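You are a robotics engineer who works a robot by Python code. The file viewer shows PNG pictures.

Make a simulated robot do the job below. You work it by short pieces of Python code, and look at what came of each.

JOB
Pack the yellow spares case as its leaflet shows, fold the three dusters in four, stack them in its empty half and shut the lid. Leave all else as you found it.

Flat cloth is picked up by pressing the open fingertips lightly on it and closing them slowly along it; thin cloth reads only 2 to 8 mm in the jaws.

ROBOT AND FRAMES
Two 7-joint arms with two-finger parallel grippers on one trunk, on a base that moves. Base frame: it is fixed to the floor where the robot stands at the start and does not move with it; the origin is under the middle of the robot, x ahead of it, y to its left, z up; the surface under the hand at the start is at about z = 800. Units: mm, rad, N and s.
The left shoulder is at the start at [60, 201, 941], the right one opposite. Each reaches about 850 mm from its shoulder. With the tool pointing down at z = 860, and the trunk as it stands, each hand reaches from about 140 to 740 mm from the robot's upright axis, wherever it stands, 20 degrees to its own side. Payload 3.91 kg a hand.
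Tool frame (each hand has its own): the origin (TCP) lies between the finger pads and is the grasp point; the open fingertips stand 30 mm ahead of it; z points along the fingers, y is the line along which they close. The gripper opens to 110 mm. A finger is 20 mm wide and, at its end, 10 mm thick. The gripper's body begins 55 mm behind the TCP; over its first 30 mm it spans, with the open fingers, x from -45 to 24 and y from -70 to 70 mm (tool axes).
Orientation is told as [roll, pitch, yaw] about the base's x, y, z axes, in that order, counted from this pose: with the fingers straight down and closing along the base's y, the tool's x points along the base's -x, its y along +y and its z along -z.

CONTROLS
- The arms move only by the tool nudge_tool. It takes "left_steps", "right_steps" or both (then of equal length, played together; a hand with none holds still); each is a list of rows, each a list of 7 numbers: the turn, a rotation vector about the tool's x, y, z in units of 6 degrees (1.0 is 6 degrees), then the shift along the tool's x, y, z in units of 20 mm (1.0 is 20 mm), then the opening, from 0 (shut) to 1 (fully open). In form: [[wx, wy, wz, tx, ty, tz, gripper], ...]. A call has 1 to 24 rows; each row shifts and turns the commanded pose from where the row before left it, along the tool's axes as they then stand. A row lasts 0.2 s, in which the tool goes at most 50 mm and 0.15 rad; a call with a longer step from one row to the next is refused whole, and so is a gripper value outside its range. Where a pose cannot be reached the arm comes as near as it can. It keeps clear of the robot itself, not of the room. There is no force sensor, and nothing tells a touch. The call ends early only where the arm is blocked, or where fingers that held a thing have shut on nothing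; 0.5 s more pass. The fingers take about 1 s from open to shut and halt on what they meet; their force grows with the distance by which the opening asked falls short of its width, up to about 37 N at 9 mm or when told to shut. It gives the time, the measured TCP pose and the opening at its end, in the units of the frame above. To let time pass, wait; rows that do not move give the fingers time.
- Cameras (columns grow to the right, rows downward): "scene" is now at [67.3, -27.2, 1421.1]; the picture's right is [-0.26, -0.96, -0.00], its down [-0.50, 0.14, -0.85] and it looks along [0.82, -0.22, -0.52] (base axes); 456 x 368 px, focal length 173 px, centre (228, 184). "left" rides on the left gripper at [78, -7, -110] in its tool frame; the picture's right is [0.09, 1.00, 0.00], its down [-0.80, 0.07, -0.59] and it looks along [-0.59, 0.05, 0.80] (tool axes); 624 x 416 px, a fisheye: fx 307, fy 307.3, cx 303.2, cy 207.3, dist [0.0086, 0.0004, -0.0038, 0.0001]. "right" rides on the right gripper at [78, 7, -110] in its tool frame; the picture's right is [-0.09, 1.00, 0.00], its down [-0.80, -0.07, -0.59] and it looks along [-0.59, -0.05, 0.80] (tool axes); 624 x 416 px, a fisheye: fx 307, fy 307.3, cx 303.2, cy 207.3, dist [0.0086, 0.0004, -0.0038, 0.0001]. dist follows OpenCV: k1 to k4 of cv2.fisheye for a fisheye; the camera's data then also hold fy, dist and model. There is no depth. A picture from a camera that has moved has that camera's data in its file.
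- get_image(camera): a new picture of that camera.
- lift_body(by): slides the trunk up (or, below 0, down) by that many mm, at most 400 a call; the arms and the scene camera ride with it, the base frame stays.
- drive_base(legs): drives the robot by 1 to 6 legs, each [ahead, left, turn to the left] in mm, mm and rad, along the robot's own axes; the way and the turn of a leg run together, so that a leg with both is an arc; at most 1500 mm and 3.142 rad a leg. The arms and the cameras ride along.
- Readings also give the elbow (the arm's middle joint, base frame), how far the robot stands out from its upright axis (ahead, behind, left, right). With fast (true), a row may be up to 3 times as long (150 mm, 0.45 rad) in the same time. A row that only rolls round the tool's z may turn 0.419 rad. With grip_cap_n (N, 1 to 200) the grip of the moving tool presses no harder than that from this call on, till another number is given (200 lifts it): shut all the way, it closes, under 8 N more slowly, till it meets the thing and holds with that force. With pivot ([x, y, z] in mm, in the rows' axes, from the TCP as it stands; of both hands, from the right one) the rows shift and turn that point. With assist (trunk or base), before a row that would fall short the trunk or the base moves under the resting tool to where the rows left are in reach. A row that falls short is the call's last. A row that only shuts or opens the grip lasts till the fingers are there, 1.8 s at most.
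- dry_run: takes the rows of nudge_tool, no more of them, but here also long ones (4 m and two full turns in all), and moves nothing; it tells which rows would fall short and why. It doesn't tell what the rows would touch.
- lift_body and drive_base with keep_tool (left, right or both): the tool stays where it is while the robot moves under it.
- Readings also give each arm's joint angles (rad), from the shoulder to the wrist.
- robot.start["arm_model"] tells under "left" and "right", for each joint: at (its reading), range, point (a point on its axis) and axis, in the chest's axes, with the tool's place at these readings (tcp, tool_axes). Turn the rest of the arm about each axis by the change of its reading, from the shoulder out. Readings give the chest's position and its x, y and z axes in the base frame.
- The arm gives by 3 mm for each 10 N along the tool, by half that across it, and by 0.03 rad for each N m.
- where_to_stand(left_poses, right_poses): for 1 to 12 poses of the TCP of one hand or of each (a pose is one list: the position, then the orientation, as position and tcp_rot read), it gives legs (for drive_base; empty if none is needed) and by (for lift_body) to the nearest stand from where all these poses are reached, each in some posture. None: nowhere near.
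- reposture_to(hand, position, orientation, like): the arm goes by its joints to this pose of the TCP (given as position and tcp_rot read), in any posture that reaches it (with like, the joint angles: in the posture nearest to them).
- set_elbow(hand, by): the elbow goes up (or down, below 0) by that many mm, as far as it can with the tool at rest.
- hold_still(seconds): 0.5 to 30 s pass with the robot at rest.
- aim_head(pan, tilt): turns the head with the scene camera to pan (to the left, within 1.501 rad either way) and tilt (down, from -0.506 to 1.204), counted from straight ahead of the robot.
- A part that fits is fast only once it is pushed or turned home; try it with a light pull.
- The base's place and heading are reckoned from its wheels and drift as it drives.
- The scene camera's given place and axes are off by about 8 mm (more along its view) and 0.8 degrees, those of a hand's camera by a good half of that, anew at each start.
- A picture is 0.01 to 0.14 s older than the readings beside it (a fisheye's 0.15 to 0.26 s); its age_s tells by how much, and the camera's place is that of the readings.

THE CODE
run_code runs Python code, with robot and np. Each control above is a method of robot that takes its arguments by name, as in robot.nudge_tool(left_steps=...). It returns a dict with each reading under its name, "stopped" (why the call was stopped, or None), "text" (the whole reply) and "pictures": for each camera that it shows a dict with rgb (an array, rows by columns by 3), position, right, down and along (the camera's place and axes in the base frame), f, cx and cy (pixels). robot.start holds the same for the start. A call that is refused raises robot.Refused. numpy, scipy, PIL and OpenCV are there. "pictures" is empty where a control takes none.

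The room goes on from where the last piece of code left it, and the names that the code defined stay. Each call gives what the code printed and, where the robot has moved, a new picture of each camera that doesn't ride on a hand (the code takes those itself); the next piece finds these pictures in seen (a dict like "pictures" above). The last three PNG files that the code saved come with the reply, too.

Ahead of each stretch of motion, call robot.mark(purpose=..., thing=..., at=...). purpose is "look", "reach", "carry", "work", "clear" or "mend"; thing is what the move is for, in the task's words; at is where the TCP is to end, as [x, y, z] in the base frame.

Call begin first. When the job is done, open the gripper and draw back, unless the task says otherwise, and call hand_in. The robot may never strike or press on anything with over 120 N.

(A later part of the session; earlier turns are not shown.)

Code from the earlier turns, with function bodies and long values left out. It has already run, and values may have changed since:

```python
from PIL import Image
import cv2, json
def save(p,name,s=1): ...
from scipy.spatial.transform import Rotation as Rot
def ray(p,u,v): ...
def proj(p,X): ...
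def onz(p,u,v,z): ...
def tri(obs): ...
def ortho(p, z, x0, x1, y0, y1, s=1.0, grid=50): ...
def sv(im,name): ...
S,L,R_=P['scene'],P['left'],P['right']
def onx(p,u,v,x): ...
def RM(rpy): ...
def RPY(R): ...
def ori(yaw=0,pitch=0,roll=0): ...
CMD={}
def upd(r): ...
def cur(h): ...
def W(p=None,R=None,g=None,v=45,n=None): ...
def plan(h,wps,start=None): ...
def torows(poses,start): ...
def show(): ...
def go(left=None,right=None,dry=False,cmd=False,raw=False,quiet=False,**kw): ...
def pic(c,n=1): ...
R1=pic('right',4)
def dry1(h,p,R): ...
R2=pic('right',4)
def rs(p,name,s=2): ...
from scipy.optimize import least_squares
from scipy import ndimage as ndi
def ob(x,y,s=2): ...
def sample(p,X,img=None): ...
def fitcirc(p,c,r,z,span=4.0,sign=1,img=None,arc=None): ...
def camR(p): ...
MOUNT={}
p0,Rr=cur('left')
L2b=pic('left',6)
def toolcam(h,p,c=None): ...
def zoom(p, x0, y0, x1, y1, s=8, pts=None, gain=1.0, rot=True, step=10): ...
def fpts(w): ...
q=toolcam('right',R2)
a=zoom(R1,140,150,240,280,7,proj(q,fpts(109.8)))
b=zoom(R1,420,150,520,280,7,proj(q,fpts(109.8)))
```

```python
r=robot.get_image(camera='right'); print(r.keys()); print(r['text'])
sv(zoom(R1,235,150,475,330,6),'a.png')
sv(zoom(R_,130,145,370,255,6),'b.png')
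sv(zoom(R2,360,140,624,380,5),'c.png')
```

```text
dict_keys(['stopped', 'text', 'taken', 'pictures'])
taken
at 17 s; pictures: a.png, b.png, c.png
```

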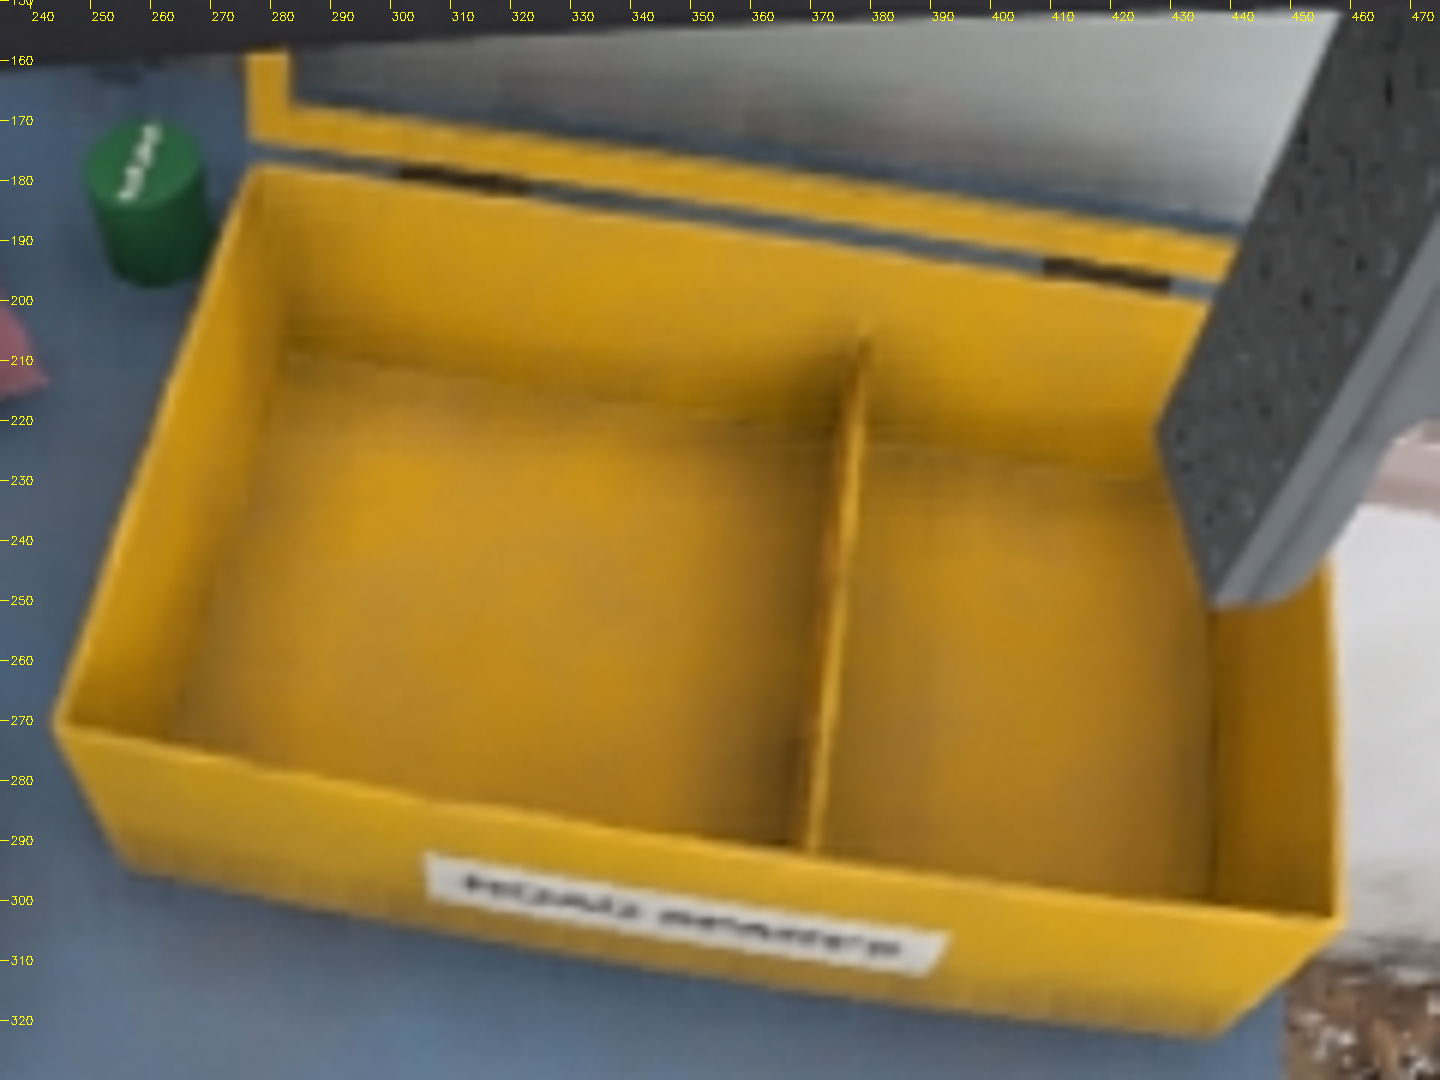

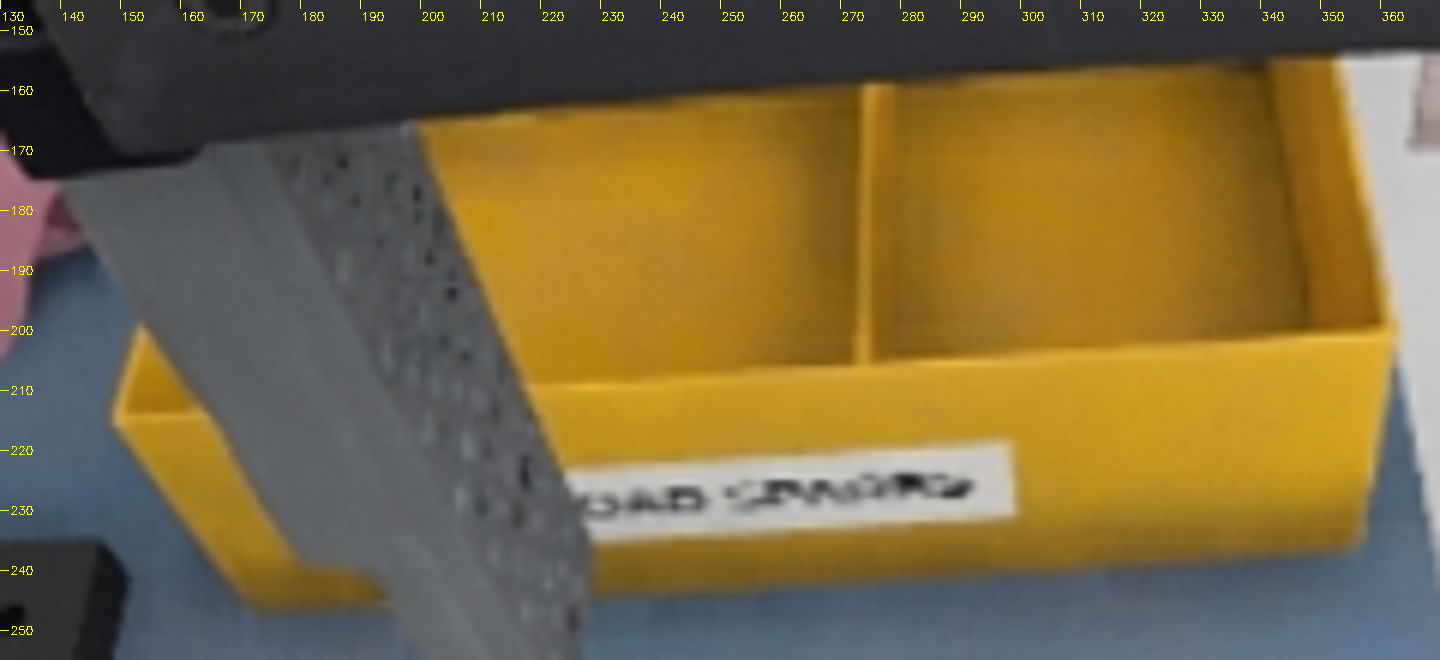

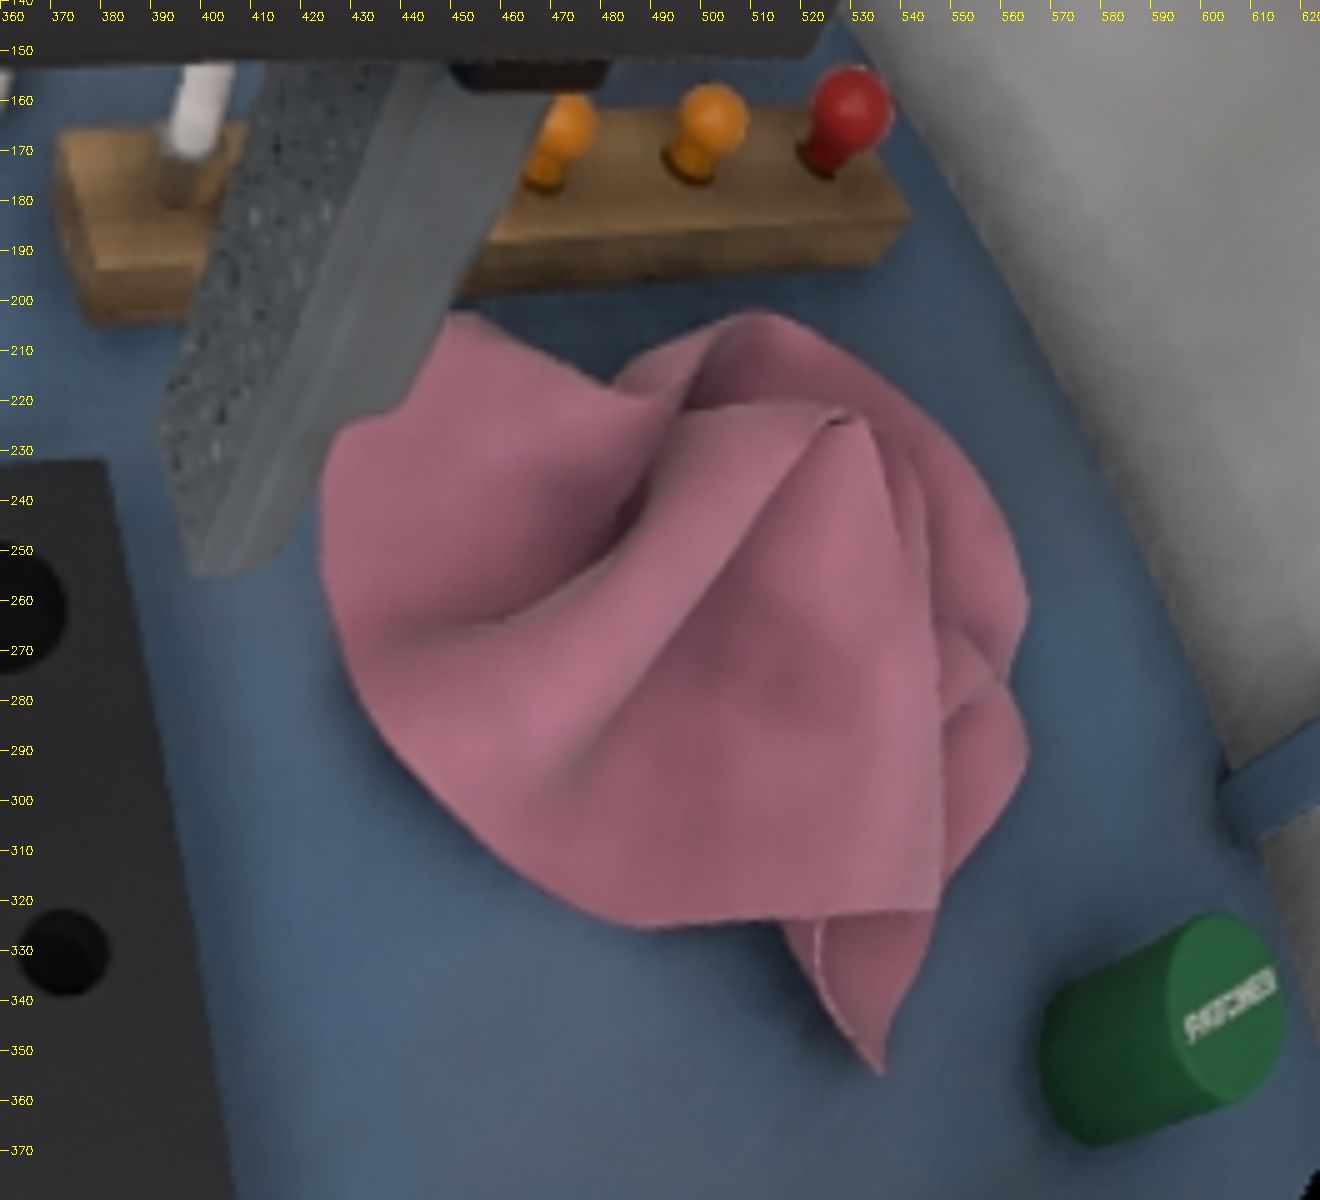

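```python
MOUNT['right']=(np.array([78.,7,-110]),MOUNT['right'][1]); MOUNT['left']=(np.array([78.,-7,-110]),MOUNT['left'][1])
def o1(x,y): return (623.5-x,415.5-y)
def corr(p,c,drift=None):
    R=camR(p); t=np.array(p['position'],float)+R@c[:3]; R=R@Rot.from_rotvec(c[3:6]).as_matrix()
    if drift is not None:
        Q=Rot.from_rotvec([0,0,drift[2]]).as_matrix(); t=Q@t+[drift[0],drift[1],0]; R=Q@R
    q=dict(p); q.update(position=t,right=R[:,0],down=R[:,1],along=R[:,2]); return q
VIEWS={'R0':(R_,'right',0),'R1':(R1,'right',1),'R2':(R2,'right',1)}
OBS=[]; LM={}
H0={'big':((442,64),21.5),'med':((510,61),15),'aN':((433,-6),8.2),'aF':((513,-8),8.2),'red':((472.5,-41),8.2),'pN':((435.5,-66),5.8),'pF':((508,-68),5.8)}
for vn,off in(('R0',(0,0)),('R1',(0,-2)),('R2',(2.5,6))):
    p=VIEWS[vn][0]
    for k,(c,r) in H0.items():
        if k=='med' and vn=='R0': continue
        c1,r1,e=fitcirc(p,np.array(c)+off,r,822,span=3)
        print(vn,k,c1,round(r1,1),round(e,2))
        OBS.append((vn,'h_'+k,proj(p,[*c1,822]),0.3)); LM['h_'+k]=np.array([*c1,822.])
def add(vn,name,uv,sig=0.6,X=None):
    OBS.append((vn,name,np.array(uv,float),sig))
    if name not in LM: LM[name]=np.array(X,float) if X is not None else onz(VIEWS[vn][0],*uv,830)
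add('R1','cFLt',o1(235+53/6,150+726/6)); add('R0','cFLt',o1(130+112/6,145+420/6))
add('R1','cFRt',o1(235+1345/6,150+925/6)); add('R0','cFRt',o1(130+1397/6,145+333/6))
add('R1','cFRb',o1(235+1218/6,150+1038/6),1); add('R0','cFRb',o1(130+1362/6,145+546/6),1)
add('R1','cFLb',o1(235+126/6,150+869/6),1); add('R0','cFLb',o1(130+252/6,145+613/6),1)
add('R1','labT',o1(235+951/6,150+934/6)); add('R0','labT',o1(130+1012/6,145+440/6))
add('R1','labB',o1(235+928/6,150+977/6)); add('R0','labB',o1(130+1016/6,145+516/6))
add('R1','pinktip',o1(235+48/6,150+382/6),1); add('R2','pinktip',o1(360+882/5,140+1075/5),1)
add('R1','greentop',o1(235+143/6,150+163/6),1); add('R2','greentop',o1(360+1227/5,140+1008/5),1)
add('R2','redb',o1(360+852/5,140+106/5),1); add('R0','redb',(1081/2-.5,519/2-.5),1)
add('R2','amb2',o1(360+713/5,140+118/5),1); add('R0','amb2',(1095/2-.5,491/2-.5),1)
add('R2','knob',ob(653,583),.6); add('R1','knob',ob(315,568),.6); add('R0','knob',(1089/2-.5,326/2-.5),1)
add('R0','tNR',(457/2-.5,41/2-.5),1,[250,-492,800])
FOBS={'right':[(66.1,1,1,o1(267.7,264.8)),(66.1,1,-1,o1(268.7,233.5)),(66.1,-1,1,o1(398.3,255)),(66.1,-1,-1,o1(391.8,223.5)),
 (109.8,1,1,o1(225.8,267)),(109.8,1,-1,o1(228.5,235)),(109.8,-1,1,o1(437,251)),(109.8,-1,-1,o1(427.5,221.5))]}
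CAL={'right':np.zeros(6),'left':np.zeros(6),'scene':np.zeros(6)}
REF={'right':R2,'left':L2b}
EXTRA=[]
def BA(verbose=True):
    names=list(LM); eps=sorted({v[2] for v in VIEWS.values()}-{1}); cams=['right','left','scene']
    x0=np.concatenate([CAL[c] for c in cams]+[np.zeros(3*len(eps)),[30,10,0]]+[LM[n] for n in names])
    def un(x):
        C={c:x[6*i:6*i+6] for i,c in enumerate(cams)}; i=18
        Dr={e:x[i+3*j:i+3*j+3] for j,e in enumerate(eps)}; Dr[1]=None; i+=3*len(eps)
        return C,Dr,x[i:i+3],{n:x[i+3+3*j:i+6+3*j] for j,n in enumerate(names)}
    def f(x,det=False):
        C,Dr,F,Lm=un(x); res=[]; lab=[]
        V={n:corr(p,C[c],Dr[e]) for n,(p,c,e) in VIEWS.items()}
        for vn,n,uv,s in OBS: res+=list((proj(V[vn],Lm[n])-uv)/s); lab+=[(vn,n)]*2
        for h,fo in FOBS.items():
            q=toolcam(h,REF[h],C[h])
            for w,sy,sx,uv in fo: res+=list((proj(q,[sx*F[1],sy*(w/2+F[2]),F[0]])-uv)/0.6); lab+=[(h,w,sy,sx)]*2
        for c in cams:
            k=2 if c=='scene' else 1
            res+=list(C[c][:3]/(4*k))+list(C[c][3:]/(0.007*k))
        for e in eps: res+=list(Dr[e]/[3,3,0.006])
        res+=[(F[0]-30)/0.7,(F[1]-10)/0.7,F[2]/0.5]
        for g in EXTRA: res+=list(np.atleast_1d(g(Lm)))
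        return (np.array(res),lab) if det else np.array(res)
    s=least_squares(f,x0,loss='soft_l1',f_scale=1.5,x_scale='jac')
    C,Dr,F,Lm=un(s.x); CAL.update({k:v.copy() for k,v in C.items()}); LM.update({k:v.copy() for k,v in Lm.items()})
    global DRIFT; DRIFT=Dr
    r,lab=f(s.x,True)
    for c in cams: print(c,C[c][:3],np.round(np.rad2deg(C[c][3:]),2).tolist())
    print({e:np.round(d,4).tolist() for e,d in Dr.items() if d is not None},F,'rms',np.sqrt(np.mean(r**2)))
    print('big res',[(lab[i],round(r[i],1)) for i in range(len(lab)) if abs(r[i])>2.2])
    if verbose:
        for n in names: print(n,LM[n])
EXTRA=[lambda Lm:np.diff([Lm['h_'+k][2] for k in H0])/0.2,lambda Lm:[(Lm['tNR'][2]-800)/10,(Lm['cFRb'][2]-Lm['cFLb'][2])/1,(Lm['cFRt'][2]-Lm['cFLt'][2])/.5]]
BA()
```

```text
R0 big [441.8  64.2] 21.5 0.41
R0 aN [432.8  -5.8] 7.7 0.4
R0 aF [512.9  -7.4] 7.9 0.46
R0 red [472.2 -40.8] 7.8 0.42
R0 pN [436.2 -66.3] 5.1 0.37
R0 pF [507.6 -67.6] 5.2 0.41
R1 big [442.1  62.3] 21.5 0.51
R1 med [510.   60.5] 14.5 0.54
R1 aN [432.9  -7.7] 8.1 0.34
R1 aF [513.   -9.7] 7.6 0.27
R1 red [472.7 -42.6] 7.9 0.4
R1 pN [435.9 -67.8] 5.1 0.33
R1 pF [507.9 -69.3] 5.3 0.34
R2 big [444.4  70.5] 21.7 0.21
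R2 med [513.   69.3] 14.7 0.16
R2 aN [434.9   0.2] 8.3 0.1
R2 aF [515.8  -1.2] 8.2 0.11
R2 red [474.7 -34.8] 8.2 0.1
R2 pN [437.8 -60.6] 5.7 0.08
R2 pF [510.7 -61.8] 5.7 0.1
right [ 4.6 -2.1  1. ] [-0.13, 0.56, -0.29]
left [-0. -0.  0.] [-0.0, 0.0, 0.0]
scene [-0. -0.  0.] [-0.0, 0.0, -0.0]
{0: [-0.4749, -1.0153, -0.0034]} [29.9  9.6  0.4] rms 0.350274259421668
big res []
h_big [437.3  69.1 822.9]
h_aN [428.7  -0.7 822.9]
h_aF [508.7  -1.5 822.9]
h_red [468.4 -35.1 822.9]
h_pN [432.2 -60.9 822.9]
h_pF [504.2 -61.4 822.8]
h_med [505.2  68.4 822.9]
cFLt [ 519.4 -133.7  897.3]
cFRt [ 518.1 -468.3  897.3]
cFRb [ 516.2 -468.   799.8]
cFLb [ 516.7 -134.8  799.9]
labT [ 517.3 -371.5  863.5]
labB [ 514.5 -371.   832.4]
pinktip [679.7 -58.8 809.6]
greentop [755.3 -76.4 843.4]
redb [771.1 181.3 838.2]
amb2 [717.8 177.4 838.2]
knob [469.4  22.2 869.5]
tNR [ 247.6 -488.5  800. ]
at 17 s; pictures: none, as the robot has not moved
```

```python
def V(n): 
    p,c,e=VIEWS[n]; return corr(p,CAL[c],DRIFT.get(e))
def cpic(c,n=4): 
    p=pic(c,n); q=corr(p,CAL[c]); q['raw']=p; return q
def bright(im,g): return np.clip(im.astype(float)*g,0,255).astype(np.uint8)
sv(np.vstack([bright(ortho(V('R2'),823,395,545,-105,115,4,grid=10),2),bright(ortho(V('R1'),823,395,545,-105,115,4,grid=10),2)]),'a.png')
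sv(ortho(V('R1'),897,500,760,-490,-110,3.5,grid=10),'b.png')
c,r,e=fitcirc(V('R2'),[469.4,22.2],11,869.5,sign=-1,arc=(-1.0,4.1)); print(c,r,e)
print(onz(V('R2'),*ob(634,622),823),onz(V('R2'),*ob(670,622),823),onz(V('R2'),*ob(652,639),823))
sv(zoom(R2,295,265,360,330,12,step=5),'c.png')
```

```text
[469.1  21.1] 11.457753966948648 0.48780801249569095
[461.2  21.6 823. ] [477.3  20.3 823. ] [468.6  13.  823. ]
at 17 s; pictures: a.png, b.png, c.png
```

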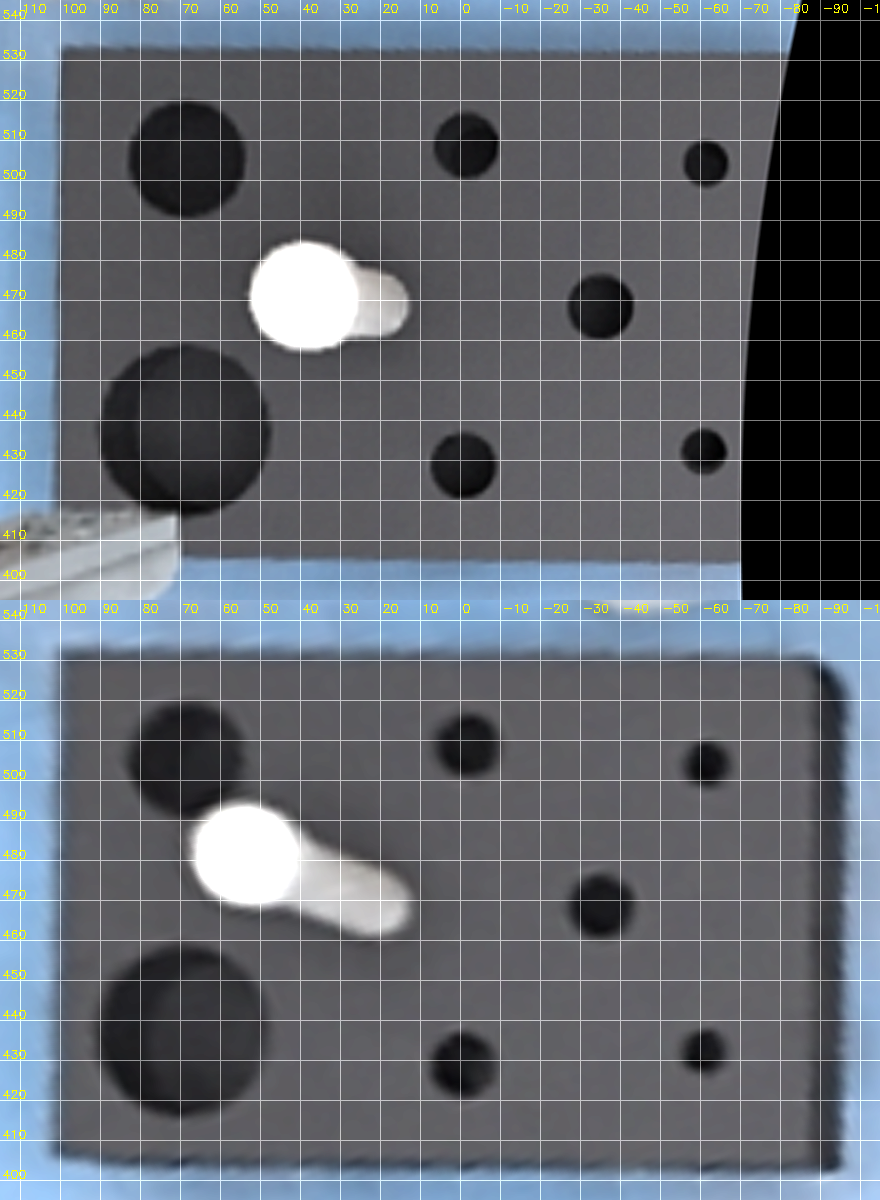

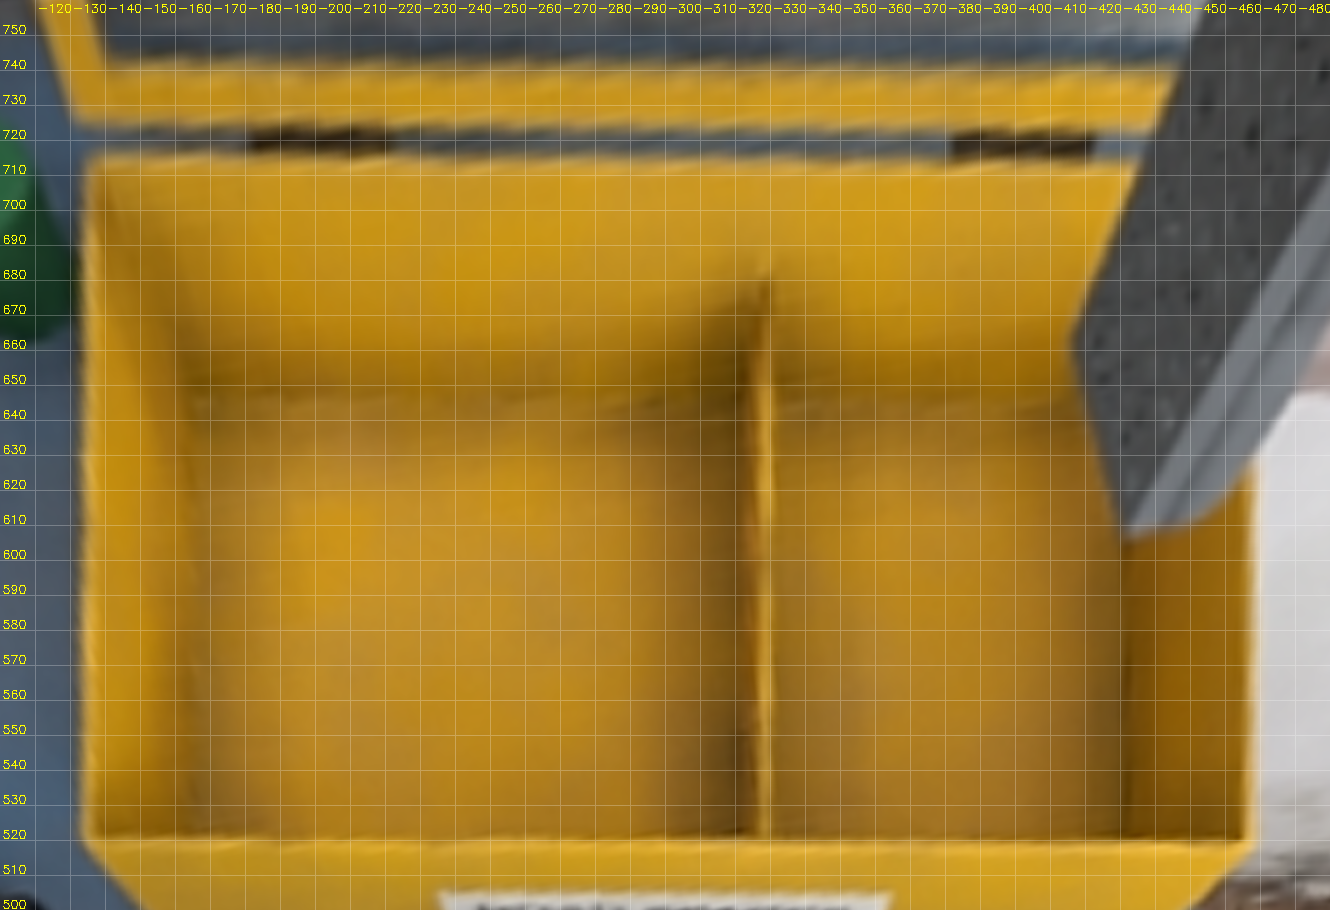

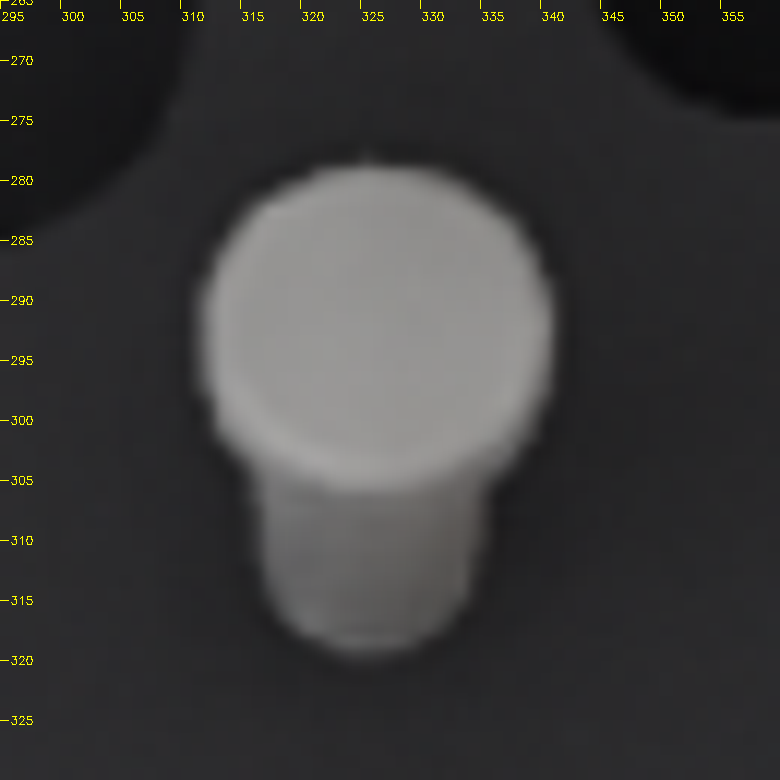

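```python
go(right=[W([469,21,900],ori(89.6),g=0.42,v=40),W([469,21,867],v=18)],quiet=True)
R3=cpic('right'); 
go(right=[W(g=0.0)],grip_cap_n=28,cmd=True)
R4=cpic('right')
sv(np.hstack([zoom(R3,220,130,440,416,3),zoom(R4,220,130,440,416,3)]),'a.png')
```

```text
rows 1
left [ 441.7  145.4 1390.4] [  0.1 -50.2  -5. ] w 109.8 elbow [62.0, 284.0, 1341.0] q [-0.899, 0.281, 0.005, 0.932, -0.6, 1.374, 0.354]
right [469.4  21.5 866.7] [-0.1 -0.1 89.5] w 20.9 elbow [337.0, -183.0, 1269.0] q [-0.079, 0.649, 0.239, 1.831, -0.639, 0.885, -0.56]
t 19.8 base [10.6, 18.7, 0.265] chest [12.0, 18.3, 1010.7]
at 20 s; pictures: scene, a.png
```

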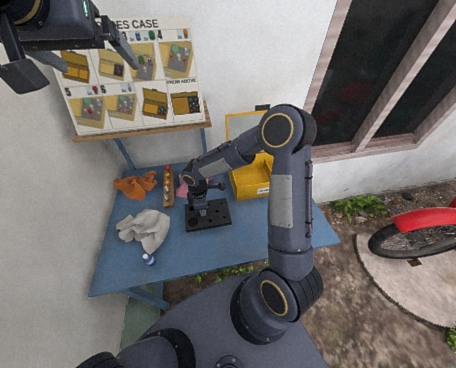

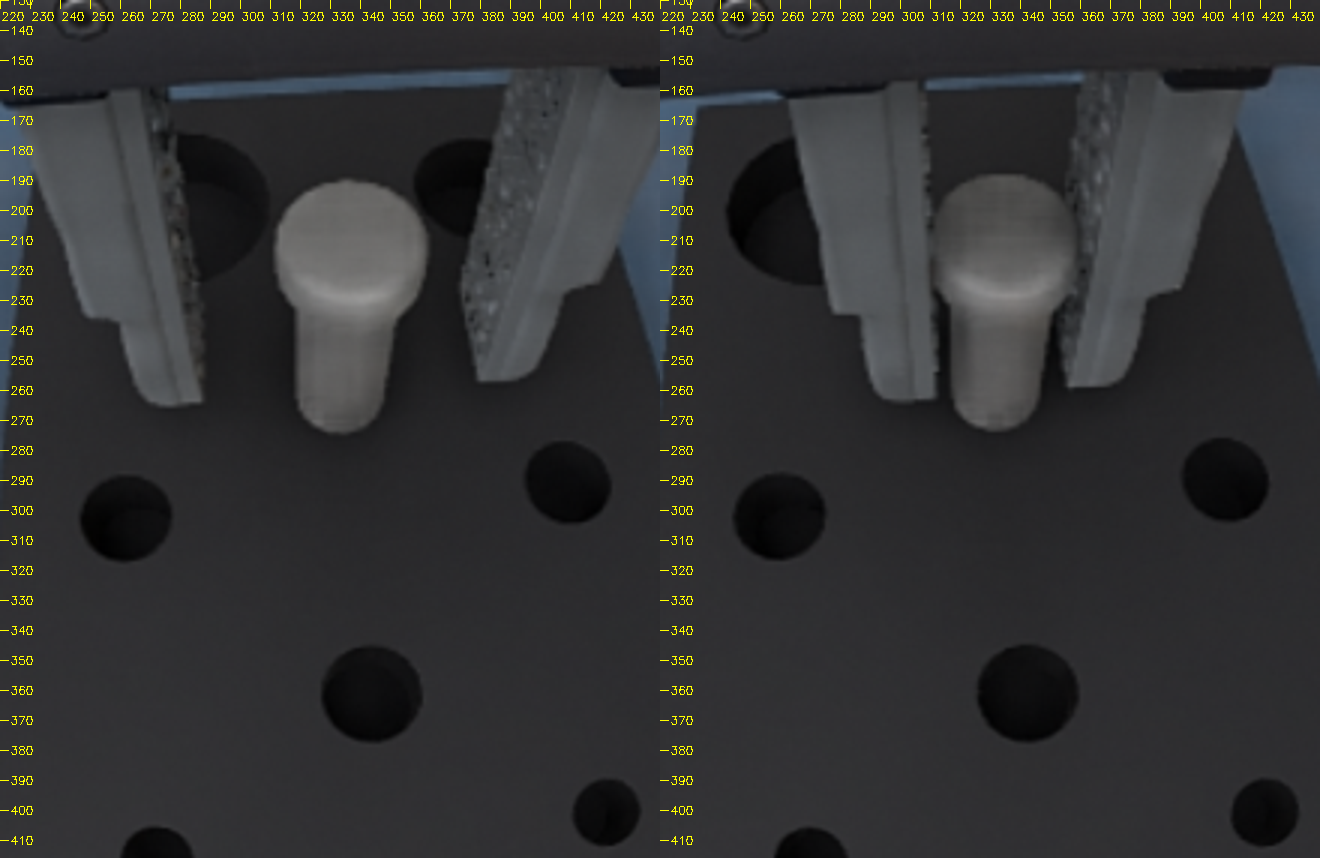

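```python
VIEWS['R3']=(R3['raw'],'right',1)
for k in ['aN','aF','red','pF']:
    c1,r1,e=fitcirc(R3,LM['h_'+k],H0[k][1],823,span=2.5); print(k,c1,round(r1,2),round(e,2))
    OBS.append(('R3','h_'+k,proj(R3,[*c1,823]),0.4))
BA(False); print([ (k,LM['h_'+k]) for k in H0])
robot.mark(purpose='carry',thing='foam insert',at=[631,-399,870])
go(right=[W([469,21,895],v=15),W([465,10,950],v=35),W([475,-40,990],ori(78)),W([560,-330,995],ori(8),n=9),W([610,-390,990],ori(-0.3),v=35),W([630,-399,982],v=15)],cmd=True)
R5=cpic('right'); rs(R5,'a.png')
```

```text
aN [431.3  -2. ] 8.07 0.07
aF [510.1  -2.8] 8.04 0.07
red [470.4 -35.9] 8.07 0.07
pF [505.6 -61.8] 5.65 0.04
right [ 6.1 -1.6 -1.3] [-0.02, 0.11, -0.13]
left [ 0. -0.  0.] [0.0, 0.0, -0.0]
scene [ 0. -0.  0.] [0.0, -0.0, 0.0]
{0: [-0.7966, -0.8571, -0.0033]} [30.   9.7  1.1] rms 0.9975998128476651
big res [(('R2', 'h_aN'), np.float64(-3.8)), (('R2', 'h_red'), np.float64(-3.5)), (('R3', 'h_aN'), np.float64(4.1)), (('R3', 'h_aF'), np.float64(3.5)), (('R3', 'h_red'), np.float64(3.9)), (('R3', 'h_pF'), np.float64(4.3))]
[('big', array([437.9,  68.7, 822.5])), ('med', array([506.2,  67.7, 822.5])), ('aN', array([429.5,  -1.8, 822.5])), ('aF', array([509.8,  -3.1, 822.5])), ('red', array([469.2, -36.5, 822.5])), ('pN', array([431.8, -62.1, 822.6])), ('pF', array([504.7, -63.2, 822.6]))]
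rows 20
left [ 441.7  144.4 1390.5] [  0.1 -50.2  -5. ] w 109.8 elbow [61.0, 284.0, 1341.0] q [-0.899, 0.279, 0.005, 0.934, -0.6, 1.372, 0.354]
right [ 629.1 -399.8  980. ] [ 0.2 -0.3 -0.2] w 20.9 elbow [334.0, -298.0, 1234.0] q [0.529, 0.628, -0.103, 0.895, -0.223, 1.414, -0.332]
t 24.4 base [10.6, 18.7, 0.265] chest [12.2, 17.4, 1010.8]
at 24 s; pictures: scene, a.png
```

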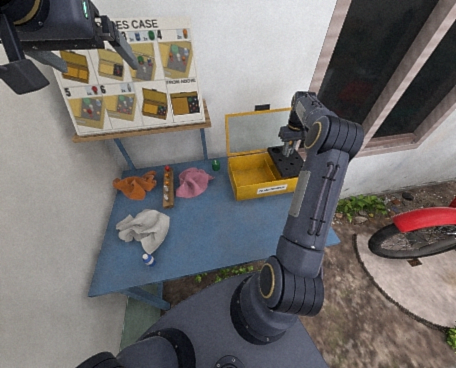

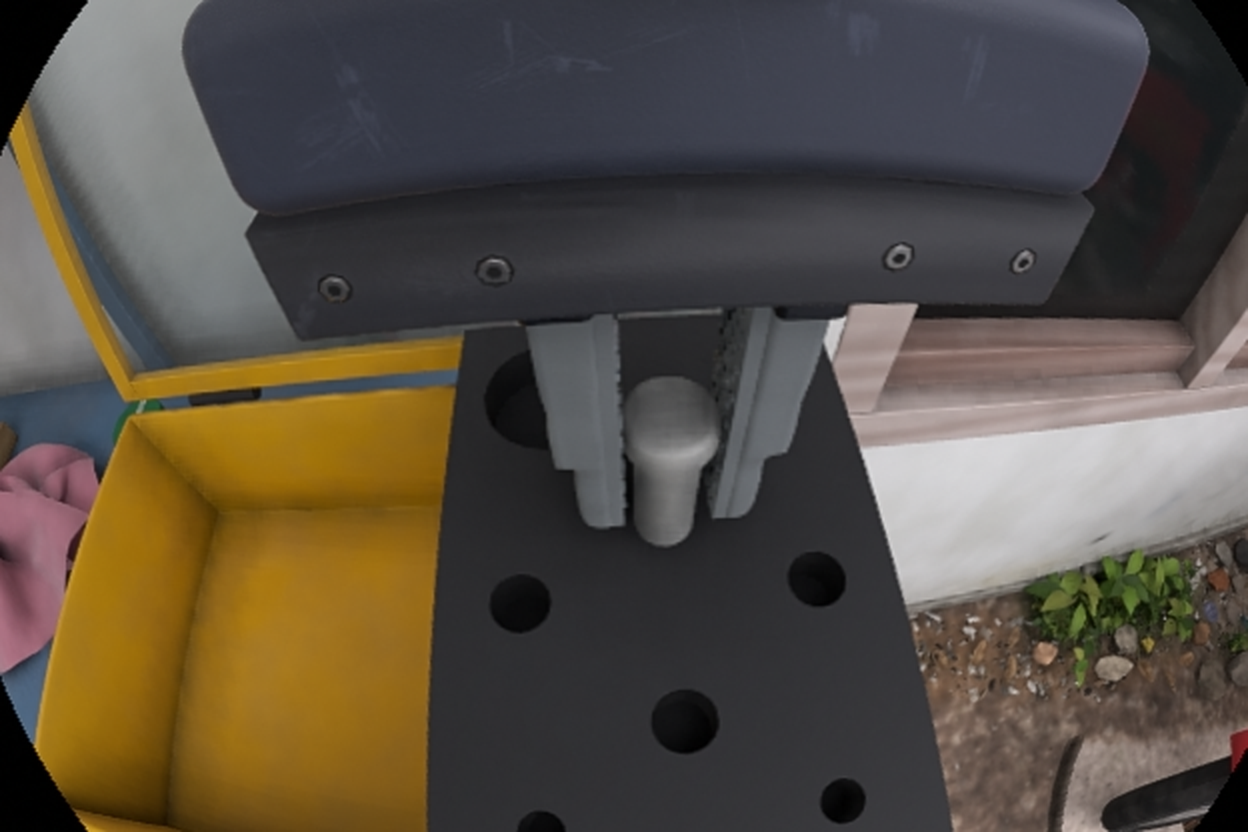

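```python
def BA(verbose=True,show=None):
    names=list(LM); eps=sorted({v[2] for v in VIEWS.values()}-{1}); cams=['right','left','scene']; vs=list(VIEWS)
    x0=np.concatenate([CAL[c] for c in cams]+[np.zeros(3*len(eps)),[30,10,0],np.zeros(6*len(vs))]+[LM[n] for n in names])
    def un(x):
        C={c:x[6*i:6*i+6] for i,c in enumerate(cams)}; i=18
        Dr={e:x[i+3*j:i+3*j+3] for j,e in enumerate(eps)}; Dr[1]=None; i+=3*len(eps)
        F=x[i:i+3]; i+=3
        N={v:x[i+6*j:i+6*j+6] for j,v in enumerate(vs)}; i+=6*len(vs)
        return C,Dr,F,N,{n:x[i+3*j:i+3+3*j] for j,n in enumerate(names)}
    byv={v:[o for o in OBS if o[0]==v] for v in vs}
    def f(x,det=False):
        C,Dr,F,N,Lm=un(x); res=[]; lab=[]
        for vn,(p,c,e) in VIEWS.items():
            o=byv[vn]
            if not o: continue
            q=corr(p,C[c]+N[vn],Dr[e])
            res+=list(((proj(q,np.array([Lm[a[1]] for a in o]))-np.array([a[2] for a in o]))/np.array([a[3] for a in o])[:,None]).ravel())
            if det:
                for a in o: lab+=[(vn,a[1])]*2
        for h,fo in FOBS.items():
            q=toolcam(h,REF[h],C[h])
            res+=list(((proj(q,np.array([[sx*F[1],sy*(w/2+F[2]),F[0]] for w,sy,sx,uv in fo]))-np.array([a[3] for a in fo]))/0.6).ravel())
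            if det:
                for a in fo: lab+=[(h,)+a[:3]]*2
        for c in cams:
            k=2 if c=='scene' else 1
            res+=list(C[c][:3]/(4*k))+list(C[c][3:]/(0.007*k))
        for e in eps: res+=list(Dr[e]/[3,3,0.006])
        for v in vs: res+=list(N[v]/[.6,.6,.6,.002,.002,.002])
        res+=[(F[0]-30)/0.7,(F[1]-10)/0.7,F[2]/0.5]
        for g in EXTRA: res+=list(np.atleast_1d(g(Lm)))
        return (np.array(res),lab) if det else np.array(res)
    s=least_squares(f,x0,loss='soft_l1',f_scale=1.5,x_scale='jac',max_nfev=40)
    C,Dr,F,N,Lm=un(s.x); CAL.update({k:v.copy() for k,v in C.items()}); LM.update({k:v.copy() for k,v in Lm.items()})
    global DRIFT,NOISE; DRIFT=Dr; NOISE=N
    r,lab=f(s.x,True)
    for c in cams: print(c,C[c][:3],np.round(np.rad2deg(C[c][3:]),2).tolist())
    print({e:np.round(d,4).tolist() for e,d in Dr.items() if d is not None},F,'rms',np.sqrt(np.mean(r**2)))
    print('big res',[(lab[i],round(float(r[i]),1)) for i in range(len(lab)) if abs(r[i])>2.2])
    for n in (names if verbose else (show or [])): print(n,LM[n])
def V(n): 
    p,c,e=VIEWS[n]; return corr(p,CAL[c]+NOISE.get(n,0),DRIFT.get(e))
def rec(p): return corr(p['raw'],CAL['right'])
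BA()
print(NOISE)
R5=cpic('right')
sv(zoom(R5,40,160,260,280,6),'c.png')
sv(ortho(R5,897,500,760,-490,-110,3.5,grid=10),'a.png')
sv(bright(ortho(R5,936,510,730,-480,-320,4.5,grid=10),1.6),'b.png')
```

```text
right [ 5.1 -2.3  1.4] [-0.19, 0.38, -0.31]
left [ 0. -0.  0.] [-0.0, -0.0, -0.0]
scene [ 0. -0. -0.] [-0.0, 0.0, -0.0]
{0: [-0.6656, -0.5835, -0.0035]} [29.9  9.6  0.3] rms 0.3668982094075322
big res []
h_big [438.8  69.7 820.5]
h_aN [430.1  -0.5 820.5]
h_aF [510.4  -1.3 820.5]
h_red [469.9 -35.  820.5]
h_pN [433.4 -60.8 820.5]
h_pF [505.7 -61.4 820.5]
h_med [507.   69.  820.5]
cFLt [ 520.6 -134.   895.9]
cFRt [ 519.3 -469.5  895.9]
cFRb [ 517.5 -469.4  798. ]
cFLb [ 518.1 -135.2  798. ]
labT [ 518.3 -372.2  862.3]
labB [ 515.6 -371.8  831.1]
pinktip [681.6 -59.3 808.6]
greentop [756.9 -76.9 843.1]
redb [777.4 184.6 834.3]
amb2 [724.8 182.2 832.6]
knob [470.7  22.5 867.4]
tNR [ 247.7 -488.9  800. ]
{'R0': array([-0. , -0.1,  0. , -0. , -0. ,  0. ]), 'R1': array([ 0. ,  0. , -0.2, -0. ,  0. , -0. ]), 'R2': array([-0.8, -0.4,  0.4,  0. , -0. , -0. ]), 'R3': array([ 0.6,  0.4, -0.3, -0. ,  0. ,  0. ])}
at 24 s; pictures: c.png, a.png, b.png
```

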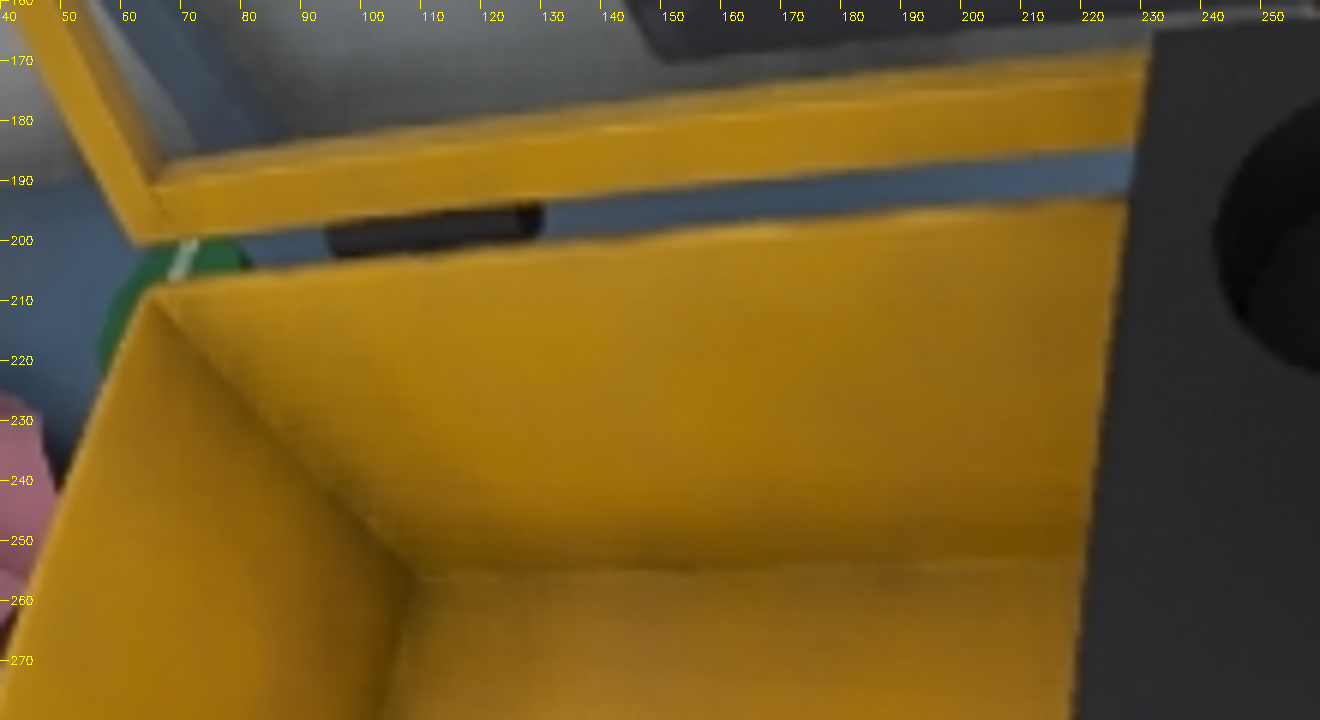

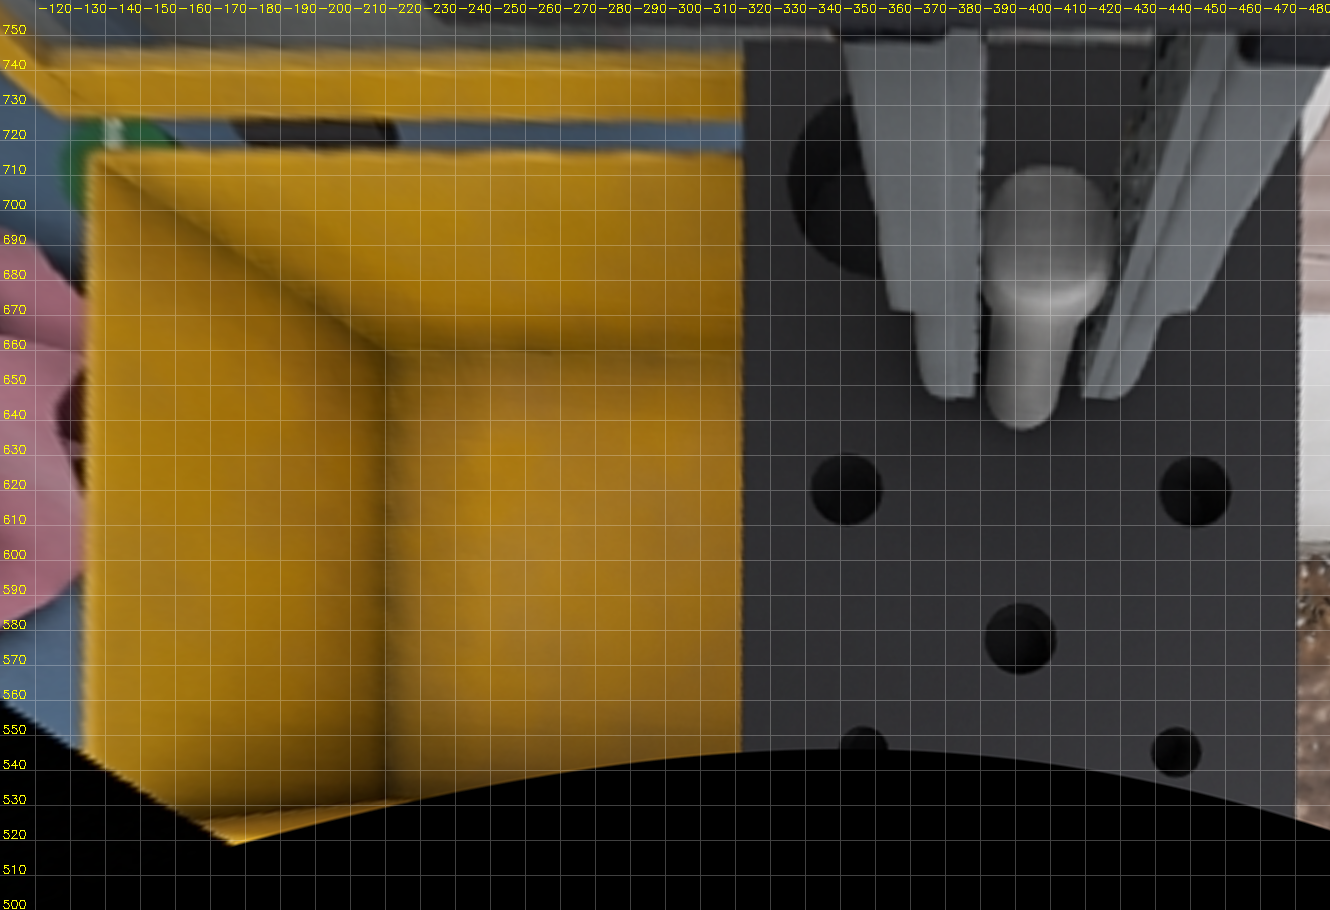

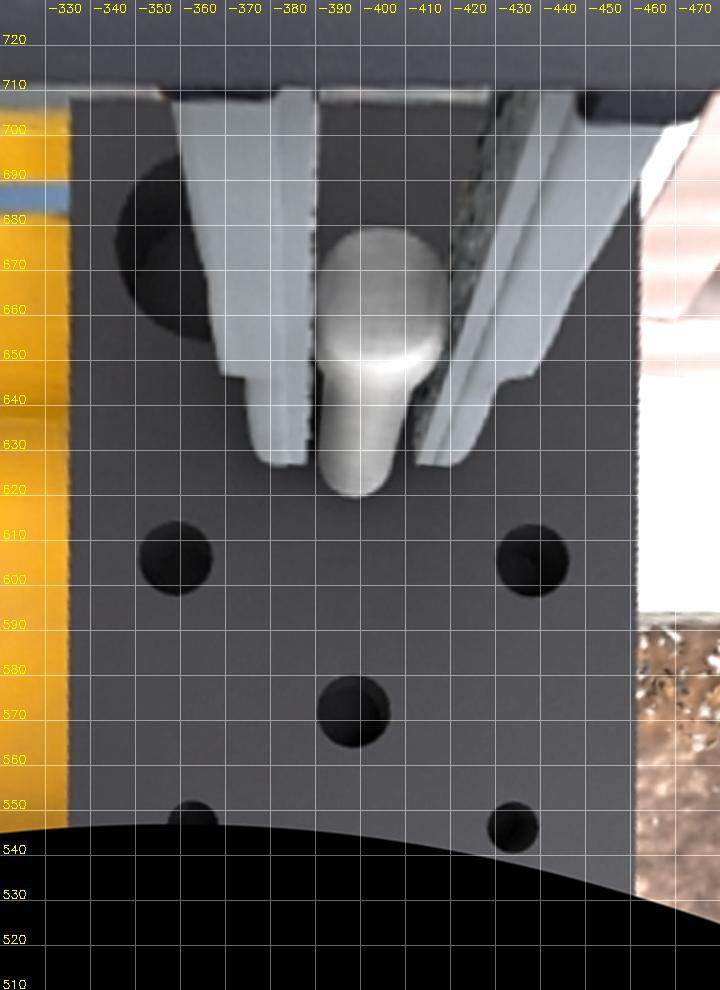

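```python
go(right=[W([632.7,-401.2,974],ori(-0.2),v=8),W([632.7,-401.2,940],v=8)],quiet=False)
R6=cpic('right'); rs(R6,'a.png')
sv(bright(ortho(R6,895,510,730,-480,-320,4.5,grid=10),1.6),'b.png')
```

```text
rows 6
left [ 442.   144.3 1390.4] [  0.1 -50.1  -5. ] w 109.8 elbow [61.0, 284.0, 1341.0] q [-0.899, 0.279, 0.005, 0.934, -0.6, 1.372, 0.354]
right [ 633.2 -402.3  940.7] [ 0.3  0.2 -0.2] w 20.9 elbow [345.0, -302.0, 1220.0] q [0.552, 0.679, -0.106, 0.925, -0.216, 1.339, -0.333]
t 26.2 base [10.6, 18.7, 0.265] chest [12.3, 17.3, 1010.7]
at 26 s; pictures: scene, a.png, b.png
```

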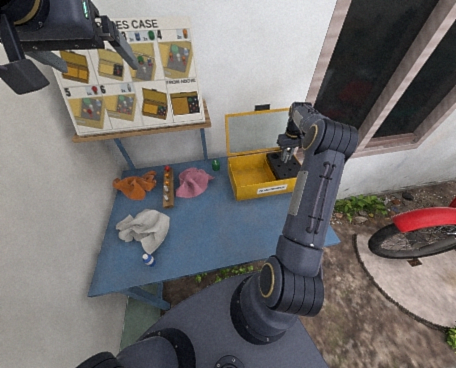

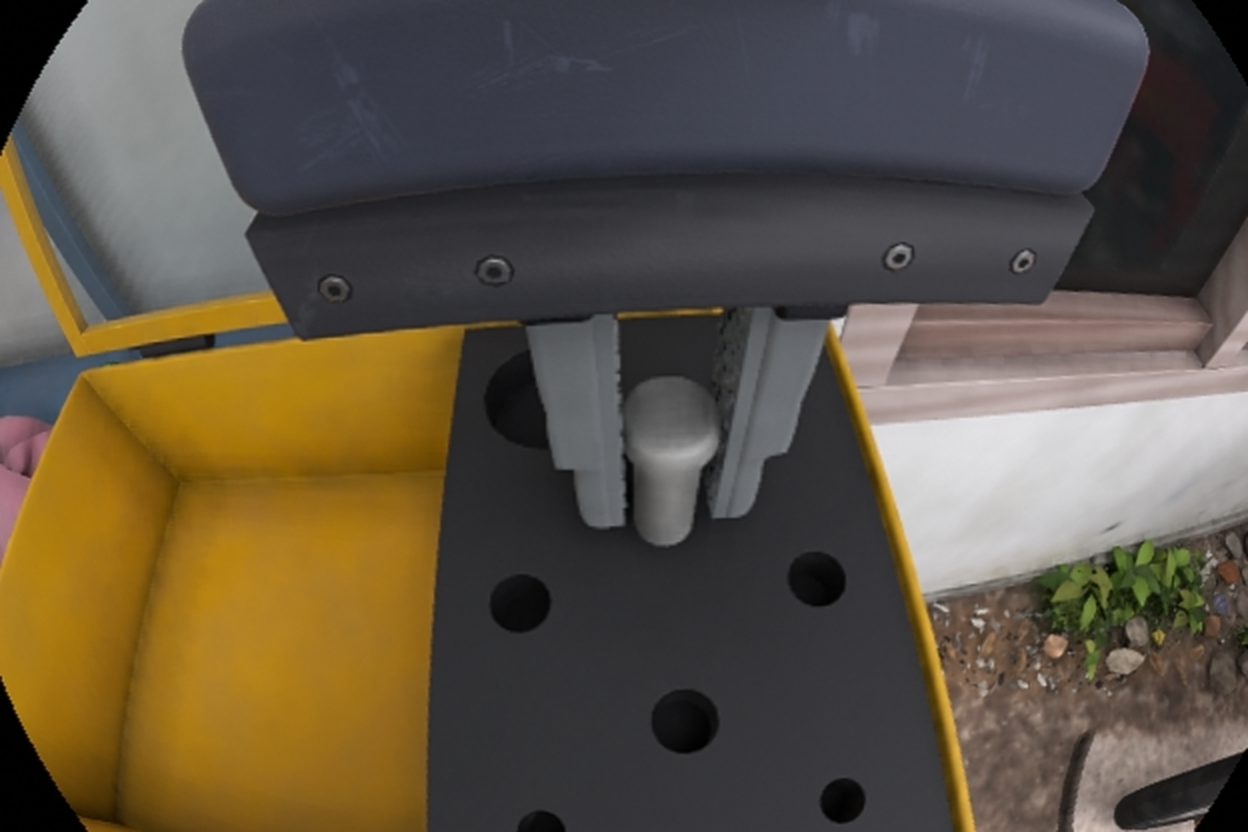

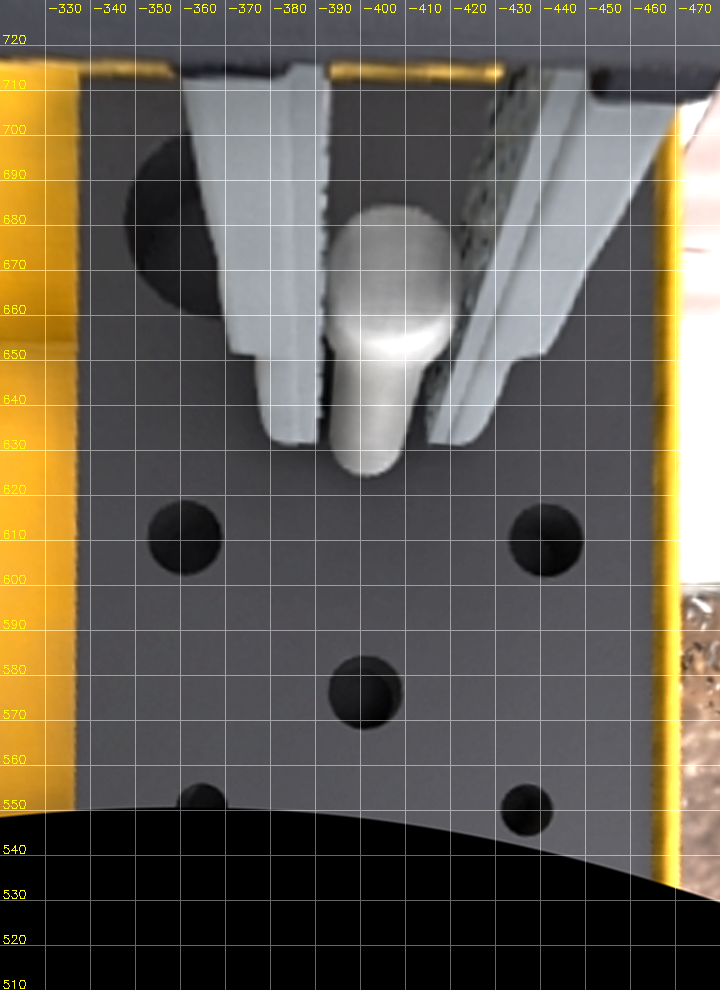

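```python
p,R=CMD['right']
go(right=[W(p+[0,0.3,-20],v=7),W(p+[0,0.3,-60],v=14),W(p+[0,0.3,-71.5],v=6)],cmd=True)
R7=cpic('right'); rs(R7,'a.png')
```

```text
rows 8
left [ 441.8  144.8 1390.5] [  0.1 -50.1  -5. ] w 109.8 elbow [61.0, 284.0, 1341.0] q [-0.899, 0.279, 0.005, 0.934, -0.6, 1.372, 0.354]
right [ 633.1 -401.   870.8] [ 0.1  0.2 -0.2] w 20.9 elbow [360.0, -308.0, 1199.0] q [0.581, 0.754, -0.112, 1.012, -0.216, 1.171, -0.326]
t 28.2 base [10.6, 18.7, 0.265] chest [12.2, 17.7, 1010.9]
at 28 s; pictures: scene, a.png
```

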